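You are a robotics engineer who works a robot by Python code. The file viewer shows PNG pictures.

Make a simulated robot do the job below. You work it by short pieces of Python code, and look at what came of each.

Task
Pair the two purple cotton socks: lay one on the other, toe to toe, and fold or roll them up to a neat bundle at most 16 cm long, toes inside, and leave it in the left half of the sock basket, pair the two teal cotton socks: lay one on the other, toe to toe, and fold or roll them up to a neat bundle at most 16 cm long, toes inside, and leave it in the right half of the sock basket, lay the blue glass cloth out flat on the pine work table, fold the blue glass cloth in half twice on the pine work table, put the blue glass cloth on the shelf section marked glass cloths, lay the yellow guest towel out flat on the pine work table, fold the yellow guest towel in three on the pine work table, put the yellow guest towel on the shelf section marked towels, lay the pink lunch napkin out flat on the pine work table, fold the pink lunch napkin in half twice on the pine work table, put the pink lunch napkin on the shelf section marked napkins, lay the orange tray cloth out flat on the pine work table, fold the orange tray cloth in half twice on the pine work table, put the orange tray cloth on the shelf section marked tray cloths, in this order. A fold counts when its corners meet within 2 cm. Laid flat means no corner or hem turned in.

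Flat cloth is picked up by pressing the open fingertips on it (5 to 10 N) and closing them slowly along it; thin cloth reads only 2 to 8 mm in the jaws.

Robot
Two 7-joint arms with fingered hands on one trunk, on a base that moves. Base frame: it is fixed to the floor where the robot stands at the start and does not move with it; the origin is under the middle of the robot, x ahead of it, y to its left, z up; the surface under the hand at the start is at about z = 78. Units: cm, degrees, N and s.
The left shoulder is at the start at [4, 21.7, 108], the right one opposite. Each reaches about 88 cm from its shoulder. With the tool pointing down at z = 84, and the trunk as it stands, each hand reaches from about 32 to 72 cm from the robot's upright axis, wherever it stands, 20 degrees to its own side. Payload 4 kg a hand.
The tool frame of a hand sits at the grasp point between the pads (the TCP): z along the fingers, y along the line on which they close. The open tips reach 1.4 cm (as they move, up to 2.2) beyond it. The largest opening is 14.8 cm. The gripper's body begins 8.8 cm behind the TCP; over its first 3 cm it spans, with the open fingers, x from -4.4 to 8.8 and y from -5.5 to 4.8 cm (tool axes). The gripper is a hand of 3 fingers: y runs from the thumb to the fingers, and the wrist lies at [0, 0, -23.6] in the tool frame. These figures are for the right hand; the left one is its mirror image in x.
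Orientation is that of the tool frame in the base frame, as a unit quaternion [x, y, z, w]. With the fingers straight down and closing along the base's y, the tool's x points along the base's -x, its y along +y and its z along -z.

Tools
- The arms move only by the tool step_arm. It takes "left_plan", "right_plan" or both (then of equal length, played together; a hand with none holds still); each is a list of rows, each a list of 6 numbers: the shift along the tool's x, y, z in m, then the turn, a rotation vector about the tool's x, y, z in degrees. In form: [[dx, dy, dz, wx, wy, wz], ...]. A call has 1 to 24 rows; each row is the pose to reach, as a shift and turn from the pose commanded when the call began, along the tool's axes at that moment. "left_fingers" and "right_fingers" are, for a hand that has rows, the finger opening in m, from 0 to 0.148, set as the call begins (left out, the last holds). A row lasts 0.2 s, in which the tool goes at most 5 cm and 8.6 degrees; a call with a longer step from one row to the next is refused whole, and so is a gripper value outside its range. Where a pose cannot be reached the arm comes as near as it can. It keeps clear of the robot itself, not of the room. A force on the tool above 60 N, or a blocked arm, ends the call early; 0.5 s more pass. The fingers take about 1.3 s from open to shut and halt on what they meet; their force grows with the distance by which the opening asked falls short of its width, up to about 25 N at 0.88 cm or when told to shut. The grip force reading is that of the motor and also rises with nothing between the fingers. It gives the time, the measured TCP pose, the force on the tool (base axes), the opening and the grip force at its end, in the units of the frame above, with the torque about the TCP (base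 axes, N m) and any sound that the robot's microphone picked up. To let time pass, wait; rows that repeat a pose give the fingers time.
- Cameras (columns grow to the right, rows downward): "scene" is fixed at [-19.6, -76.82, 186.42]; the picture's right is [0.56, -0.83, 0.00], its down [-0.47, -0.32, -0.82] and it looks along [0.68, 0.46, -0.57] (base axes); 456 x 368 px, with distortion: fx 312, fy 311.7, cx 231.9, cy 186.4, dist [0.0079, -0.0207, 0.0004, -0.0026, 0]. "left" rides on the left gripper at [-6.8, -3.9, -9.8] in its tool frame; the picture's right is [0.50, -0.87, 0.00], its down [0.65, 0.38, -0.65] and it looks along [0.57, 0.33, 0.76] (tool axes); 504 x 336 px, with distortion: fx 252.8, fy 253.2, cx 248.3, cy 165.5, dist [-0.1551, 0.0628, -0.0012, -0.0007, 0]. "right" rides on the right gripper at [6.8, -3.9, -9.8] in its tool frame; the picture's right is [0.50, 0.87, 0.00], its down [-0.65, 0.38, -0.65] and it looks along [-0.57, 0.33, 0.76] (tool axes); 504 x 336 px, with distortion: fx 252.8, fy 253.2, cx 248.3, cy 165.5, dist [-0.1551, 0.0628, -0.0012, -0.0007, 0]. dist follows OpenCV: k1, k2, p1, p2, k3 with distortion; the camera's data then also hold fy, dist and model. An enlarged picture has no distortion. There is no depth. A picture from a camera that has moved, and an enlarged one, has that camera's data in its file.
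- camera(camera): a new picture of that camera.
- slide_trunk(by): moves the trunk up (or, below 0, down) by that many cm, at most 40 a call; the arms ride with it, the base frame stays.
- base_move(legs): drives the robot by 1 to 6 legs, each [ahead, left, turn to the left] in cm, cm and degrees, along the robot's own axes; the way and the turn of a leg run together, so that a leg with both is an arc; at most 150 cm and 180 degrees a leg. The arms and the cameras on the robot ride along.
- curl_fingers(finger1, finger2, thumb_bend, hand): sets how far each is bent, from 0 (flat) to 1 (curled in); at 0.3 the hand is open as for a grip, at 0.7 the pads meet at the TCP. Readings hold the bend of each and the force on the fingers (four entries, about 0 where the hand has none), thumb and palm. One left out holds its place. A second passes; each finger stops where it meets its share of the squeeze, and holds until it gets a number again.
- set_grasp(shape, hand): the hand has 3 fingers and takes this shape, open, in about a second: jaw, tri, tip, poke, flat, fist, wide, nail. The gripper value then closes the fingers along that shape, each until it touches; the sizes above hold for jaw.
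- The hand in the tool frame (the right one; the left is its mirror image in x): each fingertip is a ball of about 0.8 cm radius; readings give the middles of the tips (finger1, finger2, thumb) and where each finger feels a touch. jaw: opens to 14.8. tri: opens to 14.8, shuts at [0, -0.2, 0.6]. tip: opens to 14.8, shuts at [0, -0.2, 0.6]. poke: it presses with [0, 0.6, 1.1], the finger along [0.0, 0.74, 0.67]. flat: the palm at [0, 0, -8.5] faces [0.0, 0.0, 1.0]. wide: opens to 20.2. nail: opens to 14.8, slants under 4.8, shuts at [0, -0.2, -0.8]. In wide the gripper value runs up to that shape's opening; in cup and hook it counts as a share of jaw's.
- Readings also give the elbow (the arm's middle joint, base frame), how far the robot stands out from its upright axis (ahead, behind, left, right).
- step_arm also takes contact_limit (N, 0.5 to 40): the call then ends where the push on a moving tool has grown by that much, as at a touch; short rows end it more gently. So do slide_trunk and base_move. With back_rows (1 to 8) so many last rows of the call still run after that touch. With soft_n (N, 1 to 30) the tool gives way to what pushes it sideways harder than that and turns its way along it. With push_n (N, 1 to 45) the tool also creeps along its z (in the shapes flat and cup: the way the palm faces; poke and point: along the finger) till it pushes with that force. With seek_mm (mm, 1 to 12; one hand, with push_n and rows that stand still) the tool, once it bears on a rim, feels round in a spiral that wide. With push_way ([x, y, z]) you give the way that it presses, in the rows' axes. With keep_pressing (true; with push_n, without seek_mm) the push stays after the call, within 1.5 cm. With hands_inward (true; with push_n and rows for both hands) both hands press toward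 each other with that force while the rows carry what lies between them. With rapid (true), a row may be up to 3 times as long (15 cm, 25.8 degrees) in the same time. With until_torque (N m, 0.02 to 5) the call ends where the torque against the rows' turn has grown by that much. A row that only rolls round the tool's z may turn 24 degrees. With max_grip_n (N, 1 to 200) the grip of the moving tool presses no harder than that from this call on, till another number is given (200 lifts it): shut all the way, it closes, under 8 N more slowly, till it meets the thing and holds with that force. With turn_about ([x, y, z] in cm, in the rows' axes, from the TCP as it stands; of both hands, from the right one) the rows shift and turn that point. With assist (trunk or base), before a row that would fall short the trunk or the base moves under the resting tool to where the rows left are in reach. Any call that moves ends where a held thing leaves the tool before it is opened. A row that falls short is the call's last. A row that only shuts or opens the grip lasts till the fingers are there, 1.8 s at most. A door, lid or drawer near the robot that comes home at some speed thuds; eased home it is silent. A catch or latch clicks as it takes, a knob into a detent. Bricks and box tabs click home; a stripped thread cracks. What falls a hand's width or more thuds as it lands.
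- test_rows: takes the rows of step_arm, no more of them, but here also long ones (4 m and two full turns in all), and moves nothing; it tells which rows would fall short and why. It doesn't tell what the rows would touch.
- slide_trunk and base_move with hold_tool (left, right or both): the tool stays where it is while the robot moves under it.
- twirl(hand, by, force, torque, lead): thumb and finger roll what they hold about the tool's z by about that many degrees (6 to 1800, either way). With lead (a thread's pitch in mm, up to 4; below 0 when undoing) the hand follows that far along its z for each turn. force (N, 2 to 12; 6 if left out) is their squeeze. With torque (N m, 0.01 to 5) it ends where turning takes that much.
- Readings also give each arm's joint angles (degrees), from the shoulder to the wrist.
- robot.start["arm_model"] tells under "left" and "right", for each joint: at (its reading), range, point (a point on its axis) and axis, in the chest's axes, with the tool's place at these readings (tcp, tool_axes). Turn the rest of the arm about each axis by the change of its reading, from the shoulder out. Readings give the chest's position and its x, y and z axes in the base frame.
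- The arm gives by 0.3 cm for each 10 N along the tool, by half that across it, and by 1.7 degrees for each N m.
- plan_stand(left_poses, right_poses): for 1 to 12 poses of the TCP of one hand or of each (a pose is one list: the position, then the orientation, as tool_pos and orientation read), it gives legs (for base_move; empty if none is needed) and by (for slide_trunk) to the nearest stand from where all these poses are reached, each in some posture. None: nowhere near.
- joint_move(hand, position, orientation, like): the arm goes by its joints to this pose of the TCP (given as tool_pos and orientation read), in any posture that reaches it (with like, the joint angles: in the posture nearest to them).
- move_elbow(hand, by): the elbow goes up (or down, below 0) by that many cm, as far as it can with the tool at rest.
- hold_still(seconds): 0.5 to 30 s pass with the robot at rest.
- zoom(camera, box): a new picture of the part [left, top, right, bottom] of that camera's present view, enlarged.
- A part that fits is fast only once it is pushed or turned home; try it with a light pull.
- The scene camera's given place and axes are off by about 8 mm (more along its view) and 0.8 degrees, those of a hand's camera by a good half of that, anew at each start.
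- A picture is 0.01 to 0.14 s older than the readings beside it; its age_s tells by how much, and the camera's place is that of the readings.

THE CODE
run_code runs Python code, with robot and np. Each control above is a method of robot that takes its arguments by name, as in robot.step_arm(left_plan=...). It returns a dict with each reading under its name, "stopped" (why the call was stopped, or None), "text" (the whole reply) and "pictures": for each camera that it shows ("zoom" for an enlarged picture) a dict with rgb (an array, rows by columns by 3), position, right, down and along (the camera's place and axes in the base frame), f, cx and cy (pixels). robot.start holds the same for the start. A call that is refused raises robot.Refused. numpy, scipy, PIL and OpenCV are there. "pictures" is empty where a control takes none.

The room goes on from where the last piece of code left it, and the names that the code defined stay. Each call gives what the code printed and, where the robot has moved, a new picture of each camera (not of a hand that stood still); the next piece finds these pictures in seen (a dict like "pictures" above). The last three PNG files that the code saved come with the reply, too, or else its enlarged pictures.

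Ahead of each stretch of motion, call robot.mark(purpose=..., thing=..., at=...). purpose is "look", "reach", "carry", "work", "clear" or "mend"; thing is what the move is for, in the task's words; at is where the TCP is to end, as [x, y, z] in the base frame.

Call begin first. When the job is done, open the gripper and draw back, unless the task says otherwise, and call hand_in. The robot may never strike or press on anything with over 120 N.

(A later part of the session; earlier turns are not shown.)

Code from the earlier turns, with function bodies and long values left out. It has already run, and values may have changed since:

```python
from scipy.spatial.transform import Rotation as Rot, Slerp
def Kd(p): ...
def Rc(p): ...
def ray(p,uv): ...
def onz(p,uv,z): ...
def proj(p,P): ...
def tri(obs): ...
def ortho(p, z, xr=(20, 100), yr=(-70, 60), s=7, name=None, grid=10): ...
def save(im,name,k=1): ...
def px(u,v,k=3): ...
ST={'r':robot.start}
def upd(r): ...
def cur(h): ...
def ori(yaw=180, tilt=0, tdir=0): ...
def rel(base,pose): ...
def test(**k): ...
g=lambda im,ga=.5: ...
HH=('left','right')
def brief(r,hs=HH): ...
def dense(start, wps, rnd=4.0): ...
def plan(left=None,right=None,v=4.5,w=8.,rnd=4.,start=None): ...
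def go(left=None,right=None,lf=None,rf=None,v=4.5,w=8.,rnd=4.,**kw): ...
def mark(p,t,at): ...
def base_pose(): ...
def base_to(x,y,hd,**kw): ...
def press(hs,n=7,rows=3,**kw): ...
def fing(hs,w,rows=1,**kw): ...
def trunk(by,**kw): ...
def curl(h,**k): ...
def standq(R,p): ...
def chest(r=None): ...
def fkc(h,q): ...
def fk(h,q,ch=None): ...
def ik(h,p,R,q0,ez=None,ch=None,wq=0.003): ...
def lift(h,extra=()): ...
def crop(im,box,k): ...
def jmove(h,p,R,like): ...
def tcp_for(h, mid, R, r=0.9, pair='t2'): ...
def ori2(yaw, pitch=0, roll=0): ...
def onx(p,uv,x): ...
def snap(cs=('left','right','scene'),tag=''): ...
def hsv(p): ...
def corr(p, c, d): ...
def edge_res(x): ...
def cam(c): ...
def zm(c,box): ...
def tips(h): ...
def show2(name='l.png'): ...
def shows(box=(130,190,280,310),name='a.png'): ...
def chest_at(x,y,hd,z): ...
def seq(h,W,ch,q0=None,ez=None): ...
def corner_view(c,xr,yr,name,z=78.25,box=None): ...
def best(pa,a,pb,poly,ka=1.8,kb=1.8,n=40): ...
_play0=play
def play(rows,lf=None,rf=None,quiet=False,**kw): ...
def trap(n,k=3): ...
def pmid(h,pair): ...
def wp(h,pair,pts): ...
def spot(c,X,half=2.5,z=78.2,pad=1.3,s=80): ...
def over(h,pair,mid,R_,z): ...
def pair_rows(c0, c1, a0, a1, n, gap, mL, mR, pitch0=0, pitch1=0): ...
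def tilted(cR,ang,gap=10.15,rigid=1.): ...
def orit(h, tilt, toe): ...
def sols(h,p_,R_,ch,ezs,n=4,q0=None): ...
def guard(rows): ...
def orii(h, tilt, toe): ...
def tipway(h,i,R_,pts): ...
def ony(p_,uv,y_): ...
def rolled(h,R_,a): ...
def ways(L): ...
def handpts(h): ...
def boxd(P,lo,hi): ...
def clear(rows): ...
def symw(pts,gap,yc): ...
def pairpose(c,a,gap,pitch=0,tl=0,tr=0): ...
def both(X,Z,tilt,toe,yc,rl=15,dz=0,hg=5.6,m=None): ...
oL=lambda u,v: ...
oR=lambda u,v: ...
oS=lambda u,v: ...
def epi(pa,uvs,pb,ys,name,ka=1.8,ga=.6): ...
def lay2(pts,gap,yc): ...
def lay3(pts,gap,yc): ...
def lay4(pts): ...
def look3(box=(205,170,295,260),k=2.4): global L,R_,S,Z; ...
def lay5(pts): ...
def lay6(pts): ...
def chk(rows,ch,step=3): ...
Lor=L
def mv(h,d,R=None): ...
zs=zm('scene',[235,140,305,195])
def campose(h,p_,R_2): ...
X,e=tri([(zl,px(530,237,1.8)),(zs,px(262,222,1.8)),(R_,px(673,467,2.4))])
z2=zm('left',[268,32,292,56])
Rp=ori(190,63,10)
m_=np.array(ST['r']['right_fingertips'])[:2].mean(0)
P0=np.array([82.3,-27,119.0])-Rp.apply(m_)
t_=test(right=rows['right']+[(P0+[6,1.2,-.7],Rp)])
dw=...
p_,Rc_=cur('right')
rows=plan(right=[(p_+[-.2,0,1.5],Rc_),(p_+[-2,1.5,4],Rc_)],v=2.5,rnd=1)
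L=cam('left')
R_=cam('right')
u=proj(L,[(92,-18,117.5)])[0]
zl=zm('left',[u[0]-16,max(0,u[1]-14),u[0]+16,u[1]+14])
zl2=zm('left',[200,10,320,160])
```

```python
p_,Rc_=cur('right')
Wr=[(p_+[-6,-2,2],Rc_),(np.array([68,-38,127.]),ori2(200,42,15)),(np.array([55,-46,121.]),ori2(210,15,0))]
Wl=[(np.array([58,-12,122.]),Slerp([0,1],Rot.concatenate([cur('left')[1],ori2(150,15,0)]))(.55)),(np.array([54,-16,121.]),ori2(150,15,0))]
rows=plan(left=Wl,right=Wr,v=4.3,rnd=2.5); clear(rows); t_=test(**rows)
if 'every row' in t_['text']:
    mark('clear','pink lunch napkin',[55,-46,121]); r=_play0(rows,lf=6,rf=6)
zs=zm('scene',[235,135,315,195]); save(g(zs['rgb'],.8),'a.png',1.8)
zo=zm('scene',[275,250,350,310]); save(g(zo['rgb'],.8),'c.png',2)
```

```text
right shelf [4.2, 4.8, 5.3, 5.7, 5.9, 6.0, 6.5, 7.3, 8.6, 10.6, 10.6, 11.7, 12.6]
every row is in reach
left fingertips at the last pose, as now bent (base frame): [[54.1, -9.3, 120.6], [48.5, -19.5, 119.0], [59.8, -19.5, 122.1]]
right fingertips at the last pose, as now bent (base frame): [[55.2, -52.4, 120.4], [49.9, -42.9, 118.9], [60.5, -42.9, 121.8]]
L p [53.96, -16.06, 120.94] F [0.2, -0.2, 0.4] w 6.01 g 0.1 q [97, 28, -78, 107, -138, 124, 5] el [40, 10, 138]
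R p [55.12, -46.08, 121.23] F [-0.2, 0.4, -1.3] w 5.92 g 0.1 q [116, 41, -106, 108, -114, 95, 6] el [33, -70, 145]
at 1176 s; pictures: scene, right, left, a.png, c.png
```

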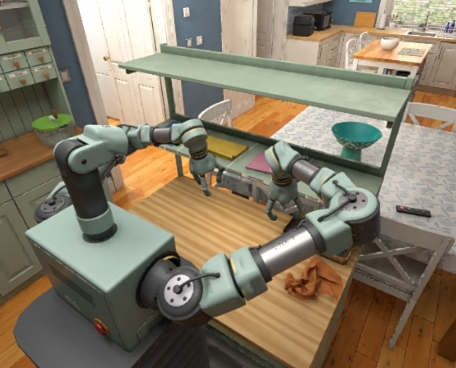

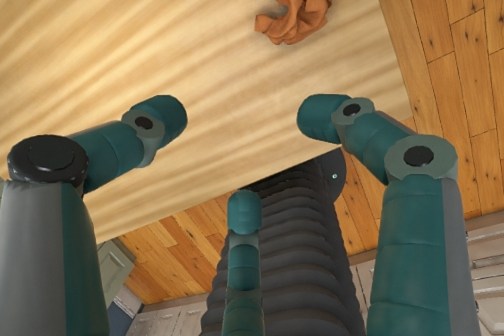

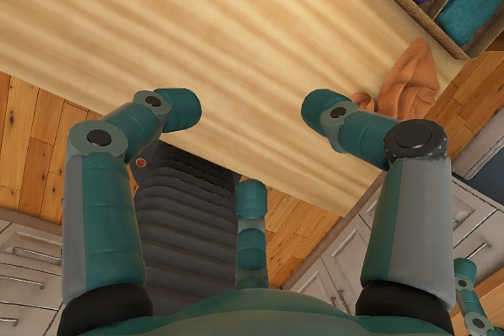

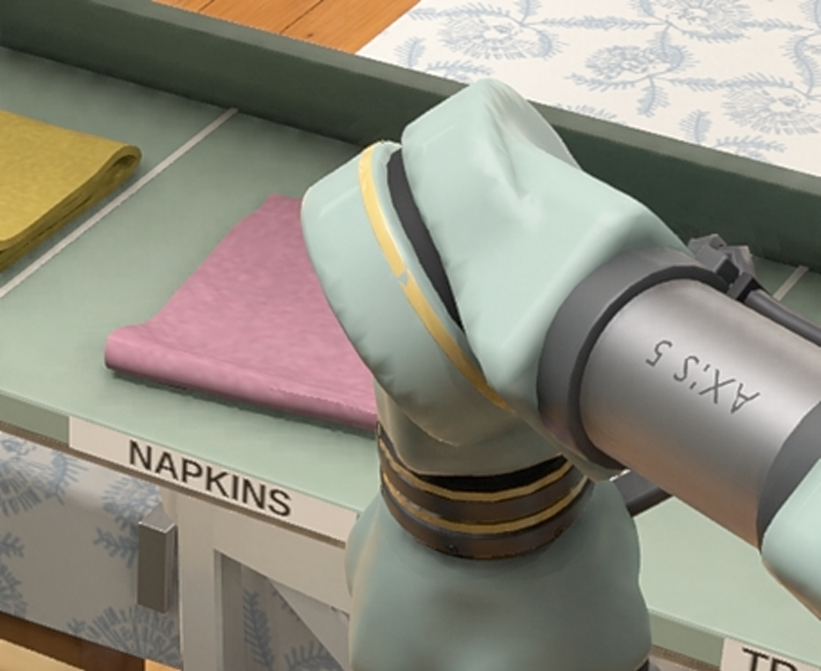

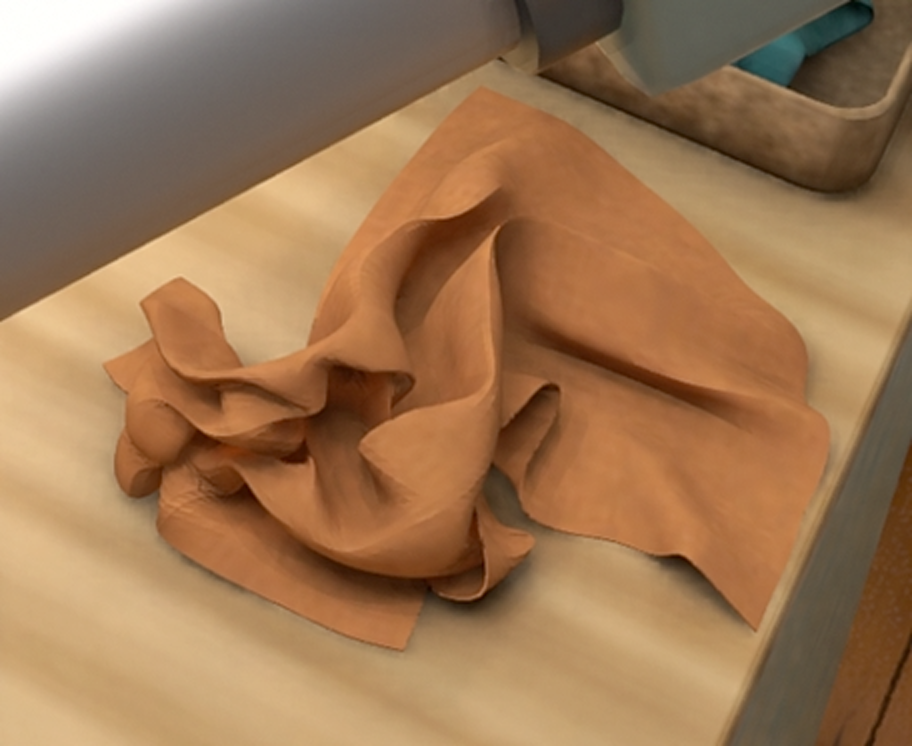

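```python
pts={'A':(483,87),'e1':(540,112),'e2':(580,131),'e3':(690,220),'e4':(790,320),'e5':(808,375),'e6':(828,440),'e7':(795,540),'B':(755,631),'Bs1':(720,592),'Bs2':(680,555),'Bs3':(530,517),'C':(404,650),'D':(104,362),'As':(420,150),'As2':(345,250)}
P={k:onz(zo,[px(*v,2)],78.25)[0] for k,v in pts.items()}
for k,v in P.items(): print(k,v.round(1))
e=['A','e1','e2','e3','e4','e5','e6','e7','B']; print(sum(np.linalg.norm(P[a]-P[b]) for a,b in zip(e,e[1:])))
print('B',tri([(zo,px(755,631,2)),(Lor,px(1004,282,2.4))]),'A',tri([(zo,px(483,87,2)),(Lor,px(913,13,2.4))]))
save(np.hstack([ortho(p,78.3,(50,90),(-74,-40),20,grid=5)[0] for p in (zo,Lor)]),'o.png')
print(ST['r']['robot x, y, heading'],[k for k in ST['r'] if 'stand' in k],[ST['r'][k] for k in ST['r'] if 'stand' in k])
```

```text
A [ 81.7 -52.3  78.2]
e1 [ 81.6 -54.5  78.2]
e2 [ 81.6 -56.1  78.2]
e3 [ 79.7 -60.9  78.2]
e4 [ 77.2 -65.3  78.2]
e5 [ 75.2 -66.5  78.2]
e6 [ 72.9 -67.9  78.2]
e7 [ 68.4 -68.2  78.2]
B [ 64.3 -68.2  78.2]
Bs1 [ 65.1 -66.8  78.2]
Bs2 [ 65.8 -65.3  78.2]
Bs3 [ 64.6 -60.6  78.3]
C [ 57.6 -59.   78.2]
D [ 62.7 -45.9  78.2]
As [ 77.5 -51.5  78.2]
As2 [ 71.7 -51.   78.2]
27.628389615745085
B (array([ 64.81, -68.25,  77.75]), [0.10559407858419798, 0.10559407858416135]) A (array([ 82.03, -52.19,  77.84]), [0.03636388326193973, 0.036363883261953646])
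[2.73, -26.15, -0.1] ['stands out'] [[58.8, 27.6, 42.8, 50.8]]
at 1176 s; pictures: o.png
```

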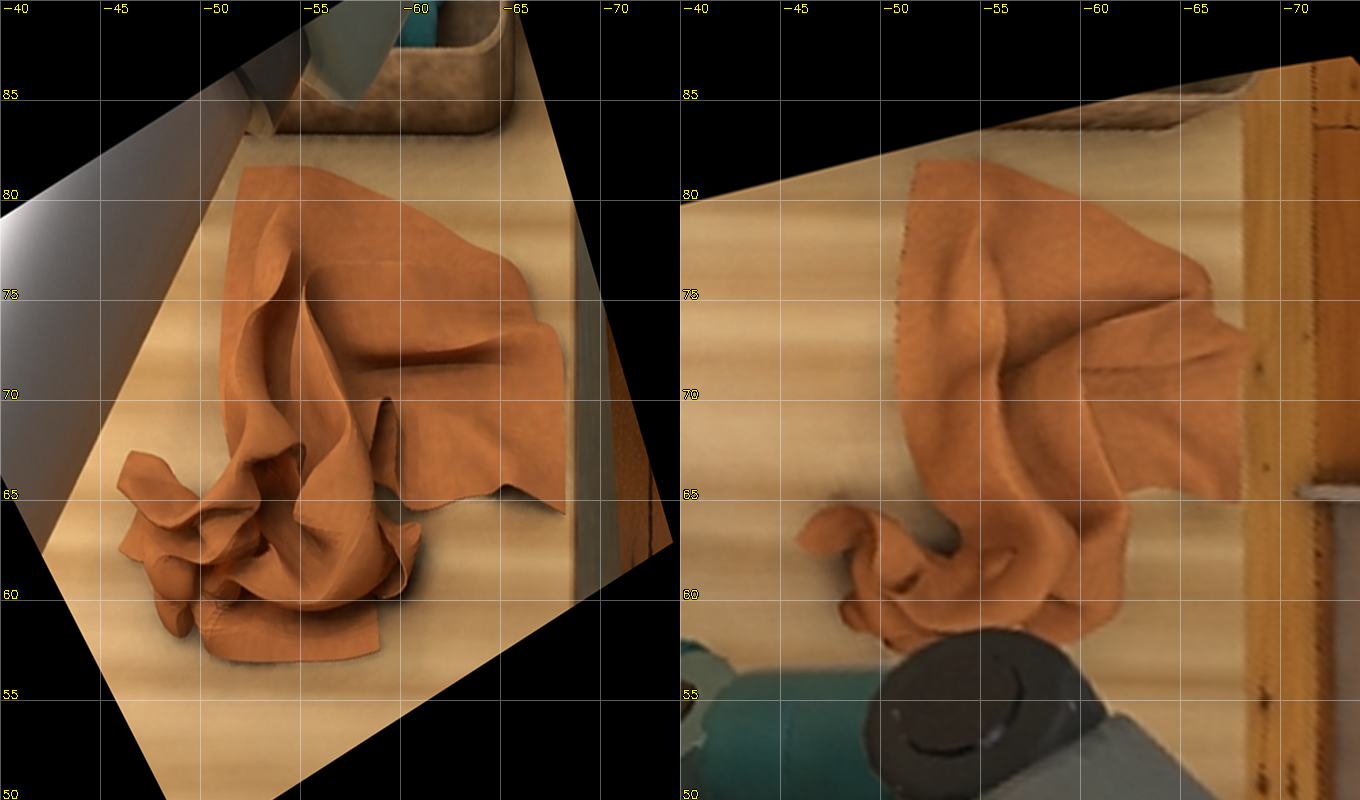

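```python
mark('reach','orange tray cloth',[65,-55,82])
base_to(2.4,-38,0)
trunk(114-ST['r']['chest position'][2])
rows=plan(right=[(np.array([60,-56,93.]),ori2(190,6)),(np.array([64.5,-55,85.]),ori2(180,0))],left=[(np.array([54,-24,97.]),ori2(160,5))],v=4,rnd=4); clear(rows); t_=test(**rows)
if 'every row' in t_['text']:
    r=play(rows,rf=8.4)
zs=zm('scene',[235,135,315,195]); save(g(zs['rgb'],.8),'a.png',1.8)
R_=cam('right'); L=cam('left'); save(R_['rgb'],'r.png',2.4)
```

```text
base [2.38, -37.82, -0.5] None
chest [2.69, -37.84, 113.95] None
every row is in reach
left fingertips at the last pose, as now bent (base frame): [[53.3, -20.2, 96.3], [51.0, -26.4, 96.1], [57.4, -25.2, 96.6]]
right fingertips at the last pose, as now bent (base frame): [[62.7, -58.0, 84.3], [62.6, -51.5, 84.2], [68.3, -54.8, 84.3]]
L p [53.91, -24.08, 96.91] F [-0.8, -0.1, 0.8] w 6.01 g 0.1 q [91, 32, -79, 101, -135, 123, 6] el [39, 1, 115]
R p [64.42, -54.85, 84.78] F [-0.7, 0.8, 1.2] w 8.38 g 0.1 q [92, 21, -106, 62, -108, 92, 12] el [41, -70, 114]
at 1184 s; pictures: scene, right, left, a.png, r.png
```

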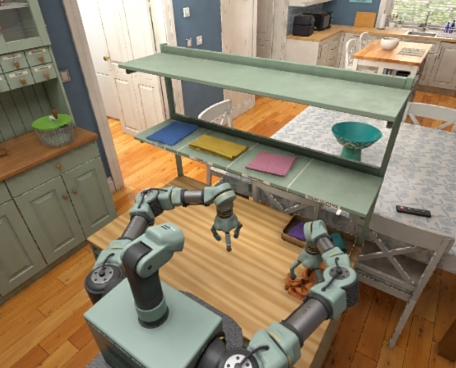

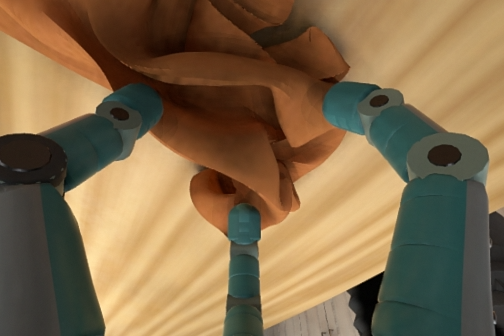

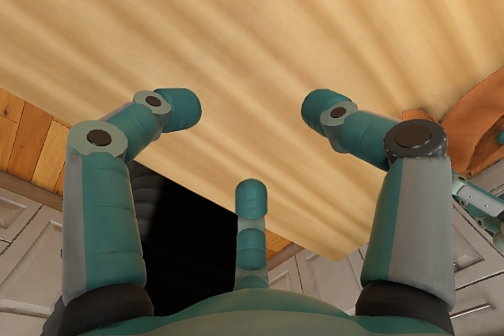

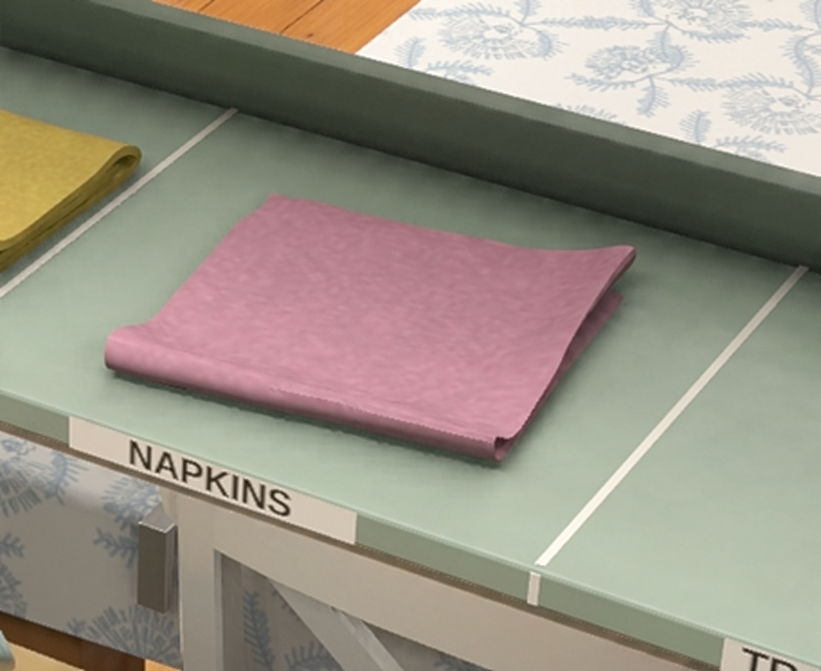

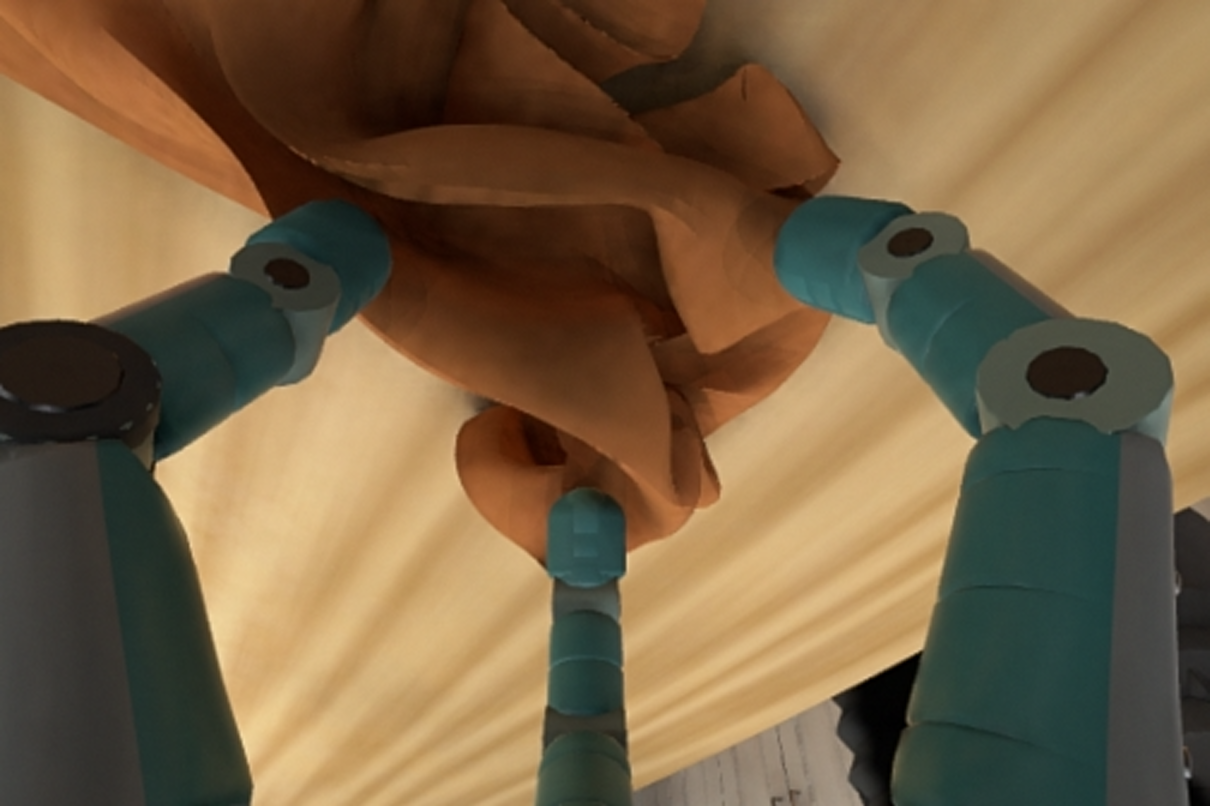

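```python
p_,Rc_=cur('right')
r=play({'right':[(p_+[0,0,-z_],Rc_) for z_ in (1,2.2,3.3,4.1,4.5)]},contact_limit=5)
r=press('right',4,5); print(tips('right').round(1))
if r['right_wrist_force'][2]>2:
    mark('work','orange tray cloth',[48,-41,80])
    p_,Rc_=cur('right')
    r=play({'right':[(p_+np.array([-16.5,14,0])*s,Rc_) for s in trap(12,2)]},push_n=4)
    p_,Rc_=cur('right'); mark('clear','orange tray cloth',p_+[0,0,10])
    r=go(right=[(p_+[0,0,4],Rc_),(p_+[1,-5,11],ori(150))],v=3.5,rnd=3)
zo=zm('scene',[225,230,330,325]); save(g(zo['rgb'],.8),'a.png',2)
R_=cam('right'); L=cam('left'); save(R_['rgb'],'r.png',2.4); save(L['rgb'],'l.png',2.4)
```

```text
R p [64.63, -54.69, 80.32] F [0.1, 0.4, 0.8] w 8.38 g 0.0 q [87, 20, -106, 59, -109, 88, 12] el [41, -69, 112]
R p [64.53, -54.7, 80.13] F [0.1, 0.9, 0.9] w 8.39 g 0.1 q [87, 19, -106, 59, -109, 88, 12] el [41, -69, 111]
[[ 62.1 -59.1  79.5]
 [ 62.  -50.4  79.6]
 [ 69.5 -54.6  79.5]]
at 1187 s; pictures: scene, right, a.png, r.png, l.png
```

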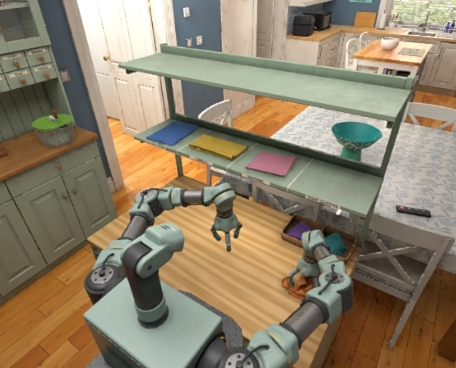

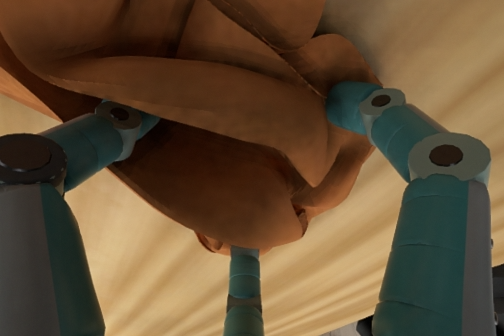

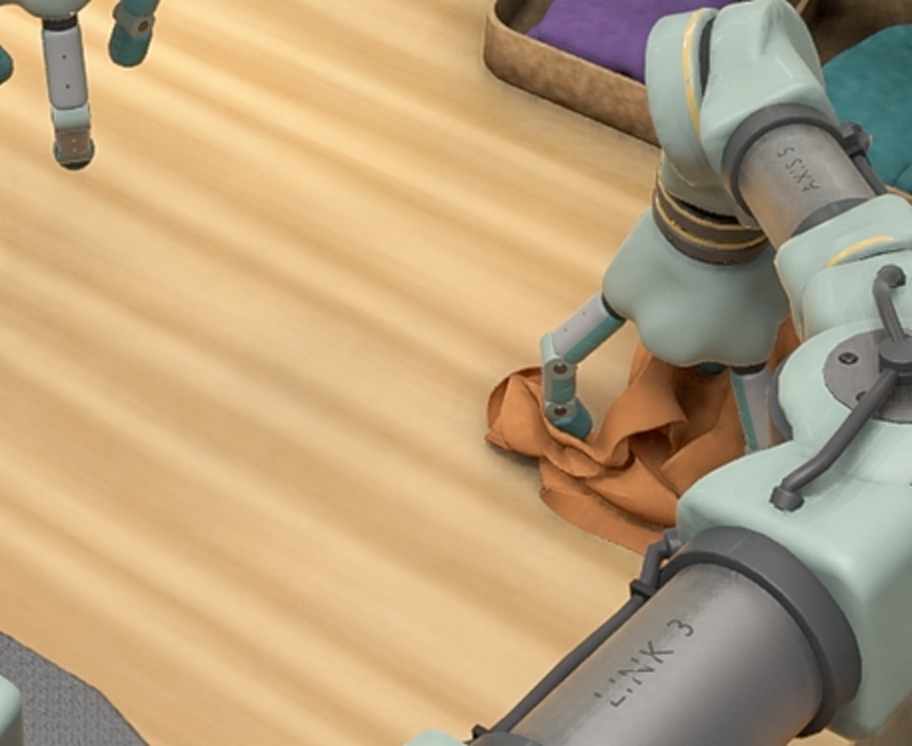

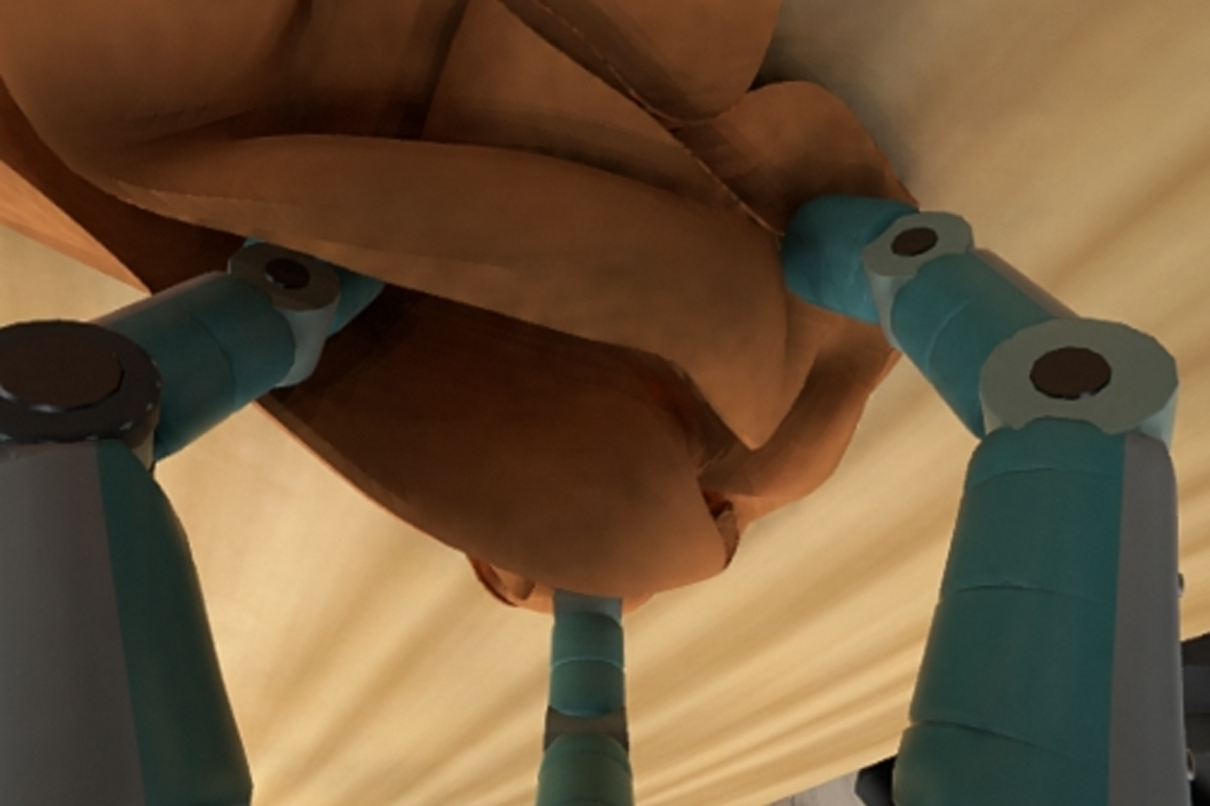

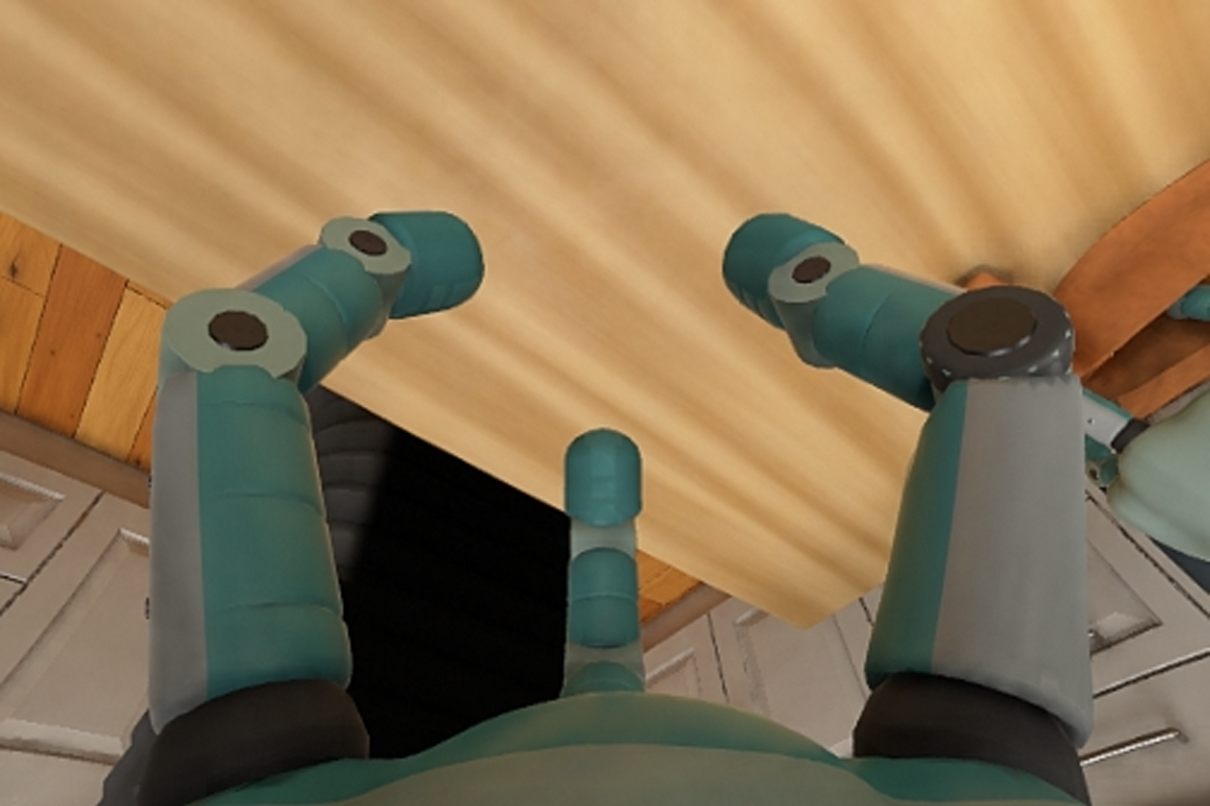

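```python
r=press('right',5,5); print(tips('right').round(1))
if r['right_wrist_force'][2]>2:
    mark('work','orange tray cloth',[48,-41,80])
    p_,Rc_=cur('right')
    r=play({'right':[(p_+np.array([-16.5,14,0])*s,Rc_) for s in trap(12,2)]},push_n=4)
    p_,Rc_=cur('right'); mark('clear','orange tray cloth',p_+[0,0,10])
    r=go(right=[(p_+[0.3,0.3,1.2],Rc_),(p_+[.8,.8,5],Rc_),(p_+[1,-5,12],ori(150))],v=3,rnd=2,rf=10.5)
zo=zm('scene',[215,230,320,325]); save(g(zo['rgb'],.8),'a.png',2)
R_=cam('right'); L=cam('left'); save(R_['rgb'],'r.png',2.4); save(L['rgb'],'l.png',2.4)
```

```text
R p [64.65, -54.7, 79.85] F [-0.7, 0.2, 2.8] w 8.33 g 0.0 q [87, 19, -106, 58, -109, 88, 12] el [41, -69, 111]
[[ 62.2 -59.   79.3]
 [ 62.2 -50.4  79.3]
 [ 69.7 -54.6  79.2]]
R p [48.1, -40.75, 79.8] F [1.4, -0.5, 4.9] w 8.45 g 0.0 q [87, 16, -105, 99, -122, 89, 57] el [42, -67, 111]
R p [48.98, -45.69, 91.81] F [0.4, 0.0, 0.0] w 10.6 g 0.1 q [98, 25, -98, 105, -116, 101, 78] el [40, -72, 118]
at 1194 s; pictures: scene, right, a.png, r.png, l.png
```

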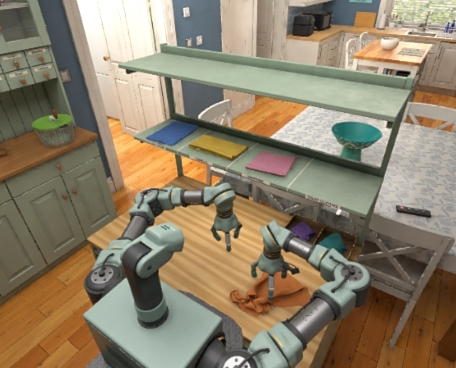

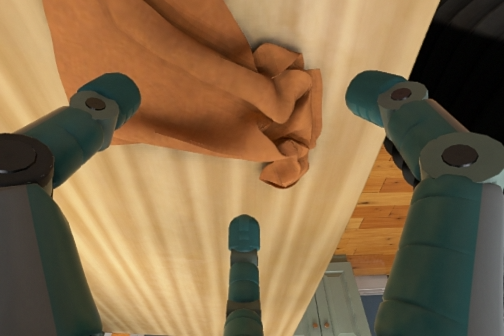

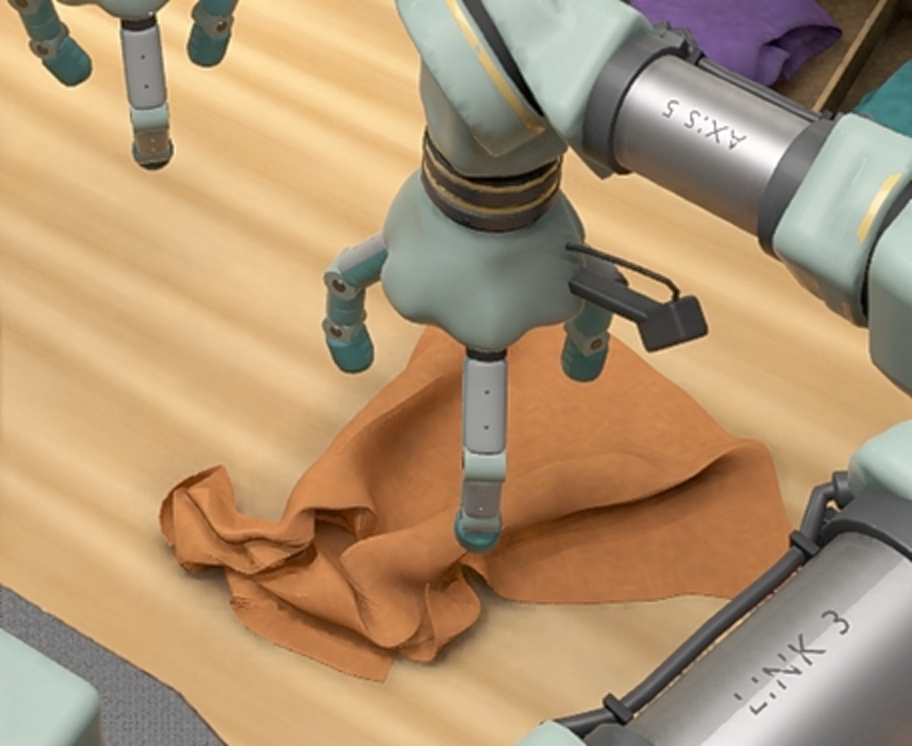

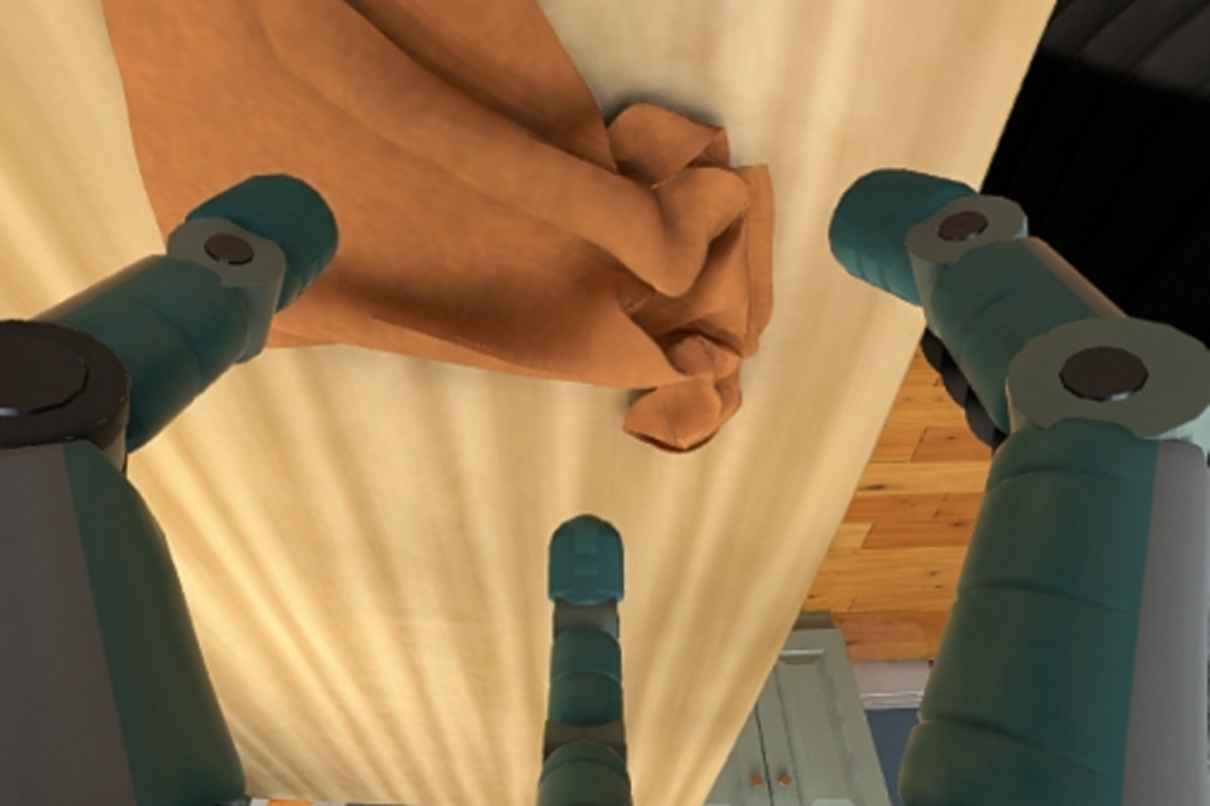

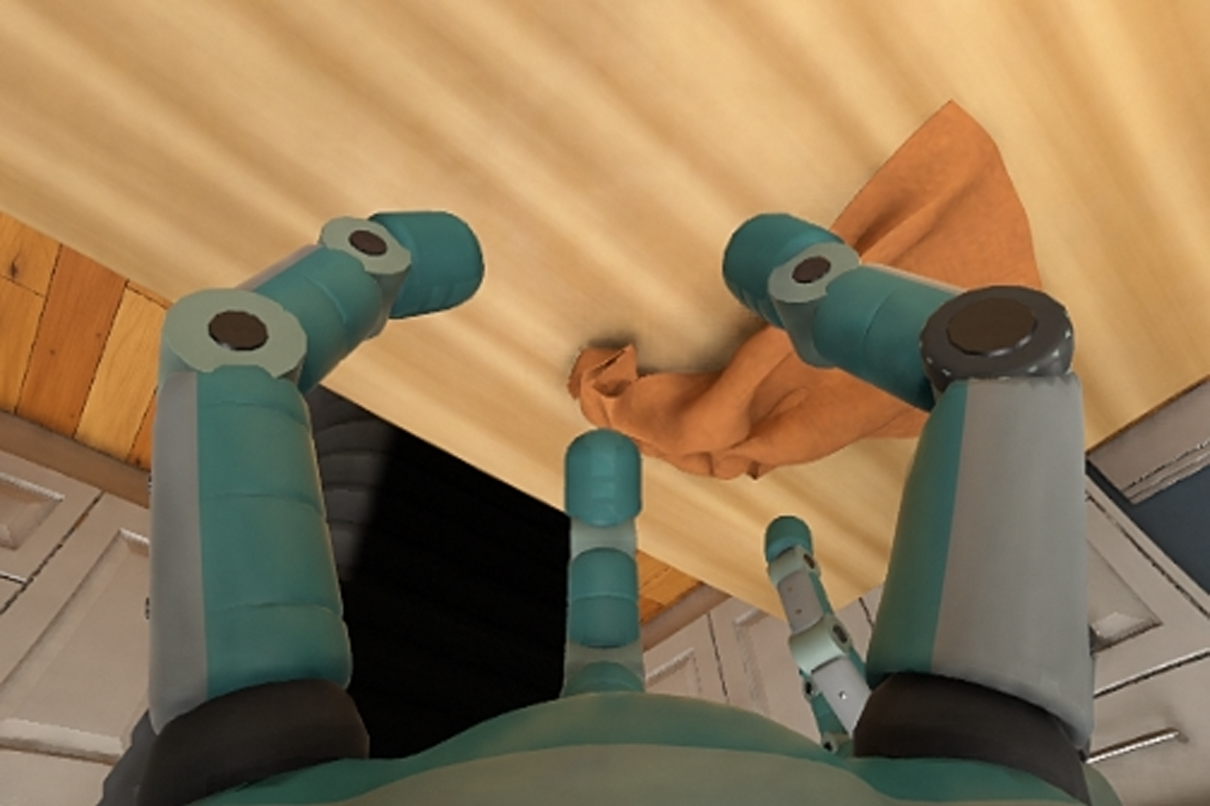

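```python
save(np.hstack([ortho(p,78.3,(36,76),(-68,-26),14,grid=5)[0] for p in (L,R_,zo)]),'o.png')
print(onz(L,[px(951,98,2.4),px(993,145,2.4),px(1025,215,2.4),px(895,160,2.4)],78.2).round(1))
```

```text
[[ 67.3 -36.5  78.2]
 [ 67.6 -40.3  78.2]
 [ 67.  -45.3  78.2]
 [ 63.6 -36.9  78.2]]
at 1194 s; pictures: o.png
```

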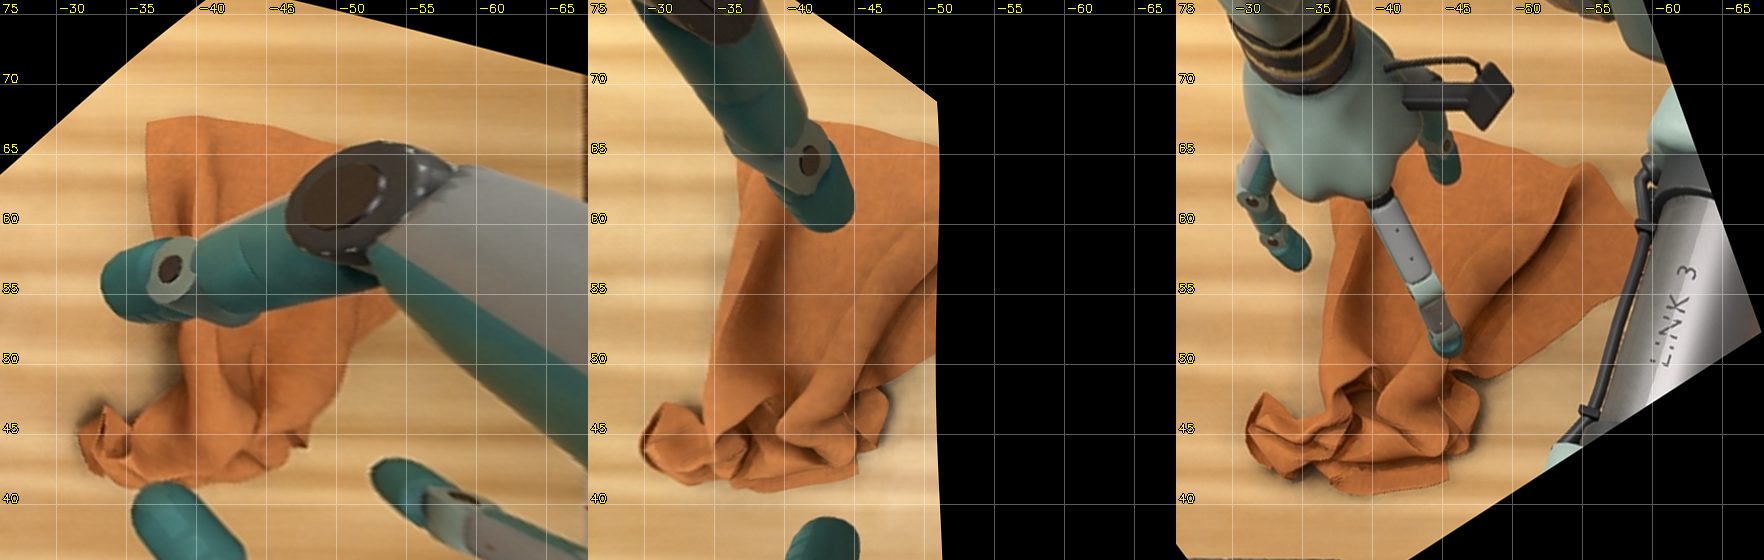

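```python
mark('reach','orange tray cloth',[58,-61,85])
RA=ori2(184,10); RB=ori(125)
rows=plan(left=[(np.array([62,-34,90.]),ori2(176,9)),(np.array([67.5,-39.8,84.]),RA)],right=[(np.array([55,-57,90.]),ori(135)),(np.array([58,-61,86.]),RB)],v=4,rnd=3); clear(rows); t_=test(**rows)
if 'every row' in t_['text']:
    r=play(rows,lf=4.6,rf=4.6)
    for h in HH: curl(h,finger1=.575,finger2=.575,thumb_bend=.25)
R_=cam('right'); L=cam('left'); zo=zm('scene',[215,230,330,335])
save(np.hstack([ortho(p,78.2,(46,76),(-68,-30),16,grid=5)[0] for p in (L,R_,zo)]),'o.png')
```

```text
left table [16.2, 14.5, 12.8, 11.2, 9.3, 7.2, 5.1, 4.1]
every row is in reach
left fingertips at the last pose, as now bent (base frame): [[65.6, -36.7, 83.1], [66.1, -43.3, 83.2], [71.3, -39.6, 84.1]]
right fingertips at the last pose, as now bent (base frame): [[51.9, -61.6, 85.2], [60.7, -55.6, 85.2], [61.4, -66.0, 85.2]]
L p [67.63, -39.9, 84.04] F [-0.4, 0.4, 0.8] w 4.44 g 0.0 q [81, -3, -82, 46, -140, 100, 22] el [42, -21, 108]
R p [58.13, -61.02, 85.7] F [0.6, -0.2, 0.2] w 4.62 g 0.0 q [92, 37, -100, 85, -117, 96, 73] el [37, -79, 114]
left bend [0.57, 0.57, 0.36] tips [[-2.81, 1.61, 0.55], [2.93, 1.65, 0.64], [0.01, -7.3, 0.73]] w 7.79 g 0.1 ff [0.0, 0.0, 0.0, 0.1, 0.0, 0.0] F [0.0, -0.3, 0.3] None
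right bend [0.57, 0.57, 0.36] tips [[2.85, 1.56, 0.64], [-2.9, 1.57, 0.61], [0.07, -7.23, 0.72]] w 7.81 g 0.1 ff [0.0, 0.1, 0.0, 0.0, 0.0, 0.1] F [0.3, -0.3, -0.4] None
at 1200 s; pictures: scene, right, left, o.png
```

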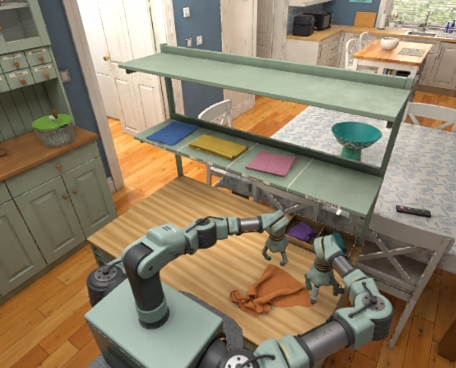

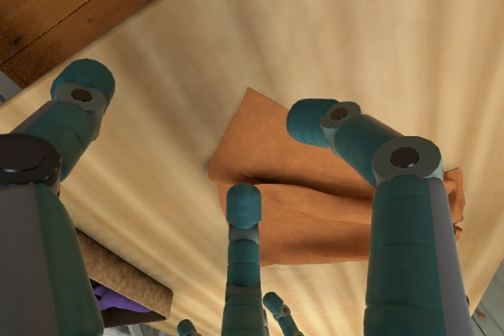

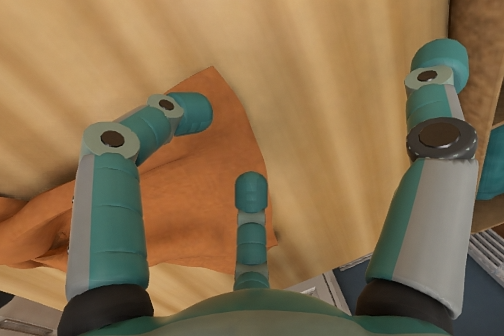

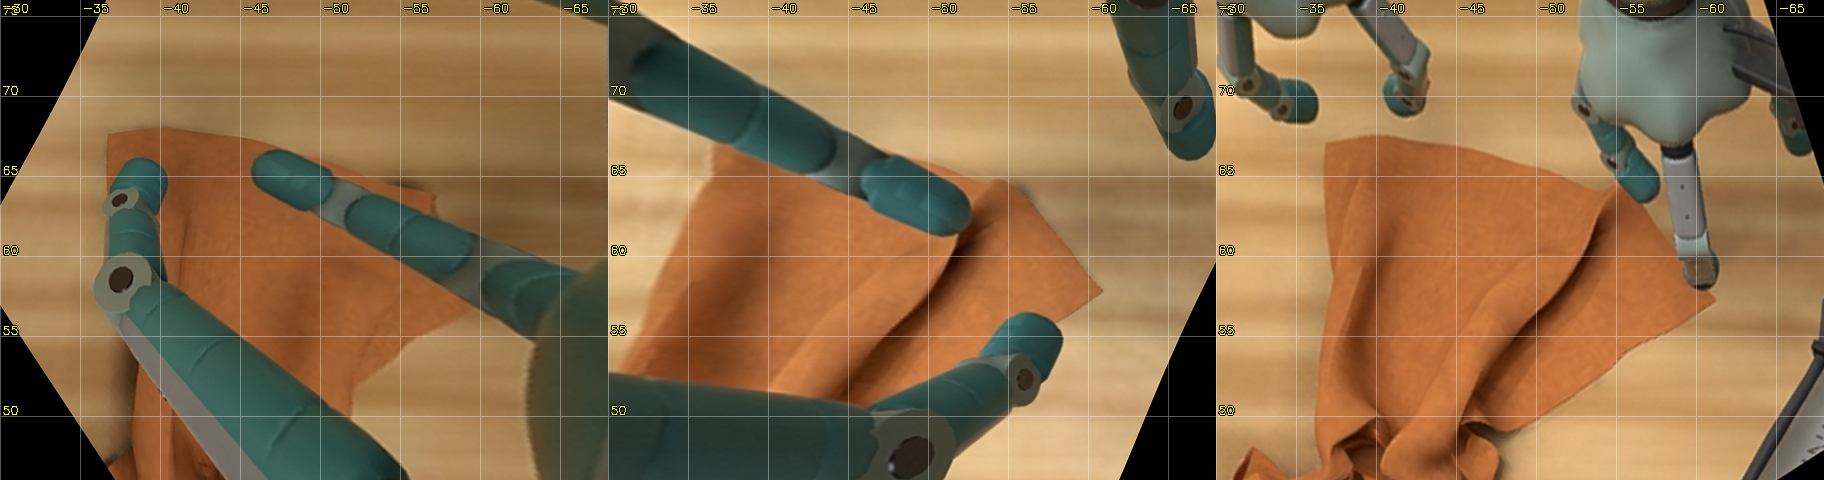

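```python
RA=ori2(182,8); RB=ori(133,4,313)
mA=(66.4,-40.2); mB=(59.55,-57.2)
pA=over('left','12',mA,RA,80.2); pB=over('right','12',mB,RB,80.15)
mark('reach','orange tray cloth',pB)
rows=plan(left=[(pA+[0,0,1.2],RA),(pA,RA)],right=[(pB+[0,0,1.2],RB),(pB,RB)],v=2.5,rnd=1); t_=test(**rows)
if 'every row' in t_['text']:
    play(rows); r=press(HH,8,5)
    for h in HH: print(tips(h).round(1).tolist())
    mark('work','orange tray cloth',pB)
    for h in HH: curl(h,finger1=.745,finger2=.745)
R_=cam('right'); L=cam('left'); save(R_['rgb'],'r.png',2.4); save(L['rgb'],'l.png',2.4)
```

```text
every row is in reach
left fingertips at the last pose, as now bent (base frame): [[66.3, -37.3, 79.3], [66.5, -42.9, 79.4], [77.0, -39.7, 81.3]]
right fingertips at the last pose, as now bent (base frame): [[57.4, -59.2, 79.5], [61.5, -55.4, 79.5], [65.4, -63.8, 80.0]]
L p [68.0, -40.09, 80.08] F [1.5, 0.1, 0.3] w 9.86 g 0.0 q [78, -7, -82, 34, -138, 94, 16] el [41, -23, 107]
R p [60.65, -58.35, 80.22] F [0.5, -1.0, 0.3] w 9.72 g 0.1 q [86, 30, -102, 78, -121, 90, 70] el [39, -75, 111]
L p [68.0, -39.96, 79.8] F [-0.1, 2.1, 9.4] w 9.86 g 3.1 q [78, -8, -82, 31, -138, 94, 14] el [41, -24, 107]
R p [60.77, -58.41, 79.71] F [-1.7, -0.3, 8.0] w 9.84 g 0.2 q [86, 29, -102, 77, -121, 90, 70] el [39, -75, 111]
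[[66.4, -37.3, 79.0], [66.5, -42.9, 79.0], [77.3, -39.7, 81.0]]
[[57.6, -59.2, 79.0], [61.8, -55.6, 79.1], [67.1, -65.3, 80.3]]
left bend [0.61, 0.71, 0.27] tips [[-2.15, 1.24, 0.6], [0.64, 0.32, 0.33], [0.05, -9.42, 0.14]] w 9.32 g 3.4 ff [6.0, 0.0, 0.0, 0.0, 0.0, 0.1] F [-1.5, 1.9, 8.1] None
right bend [0.71, 0.7, 0.3] tips [[0.65, 0.25, 0.29], [-0.88, 0.36, 0.43], [0.04, -9.27, 0.14]] w 8.04 g 0.2 ff [0.0, 0.6, 0.0, 0.1, 0.0, 0.0] F [-0.1, 1.7, 2.8] None
at 1207 s; pictures: scene, right, left, r.png, l.png
```

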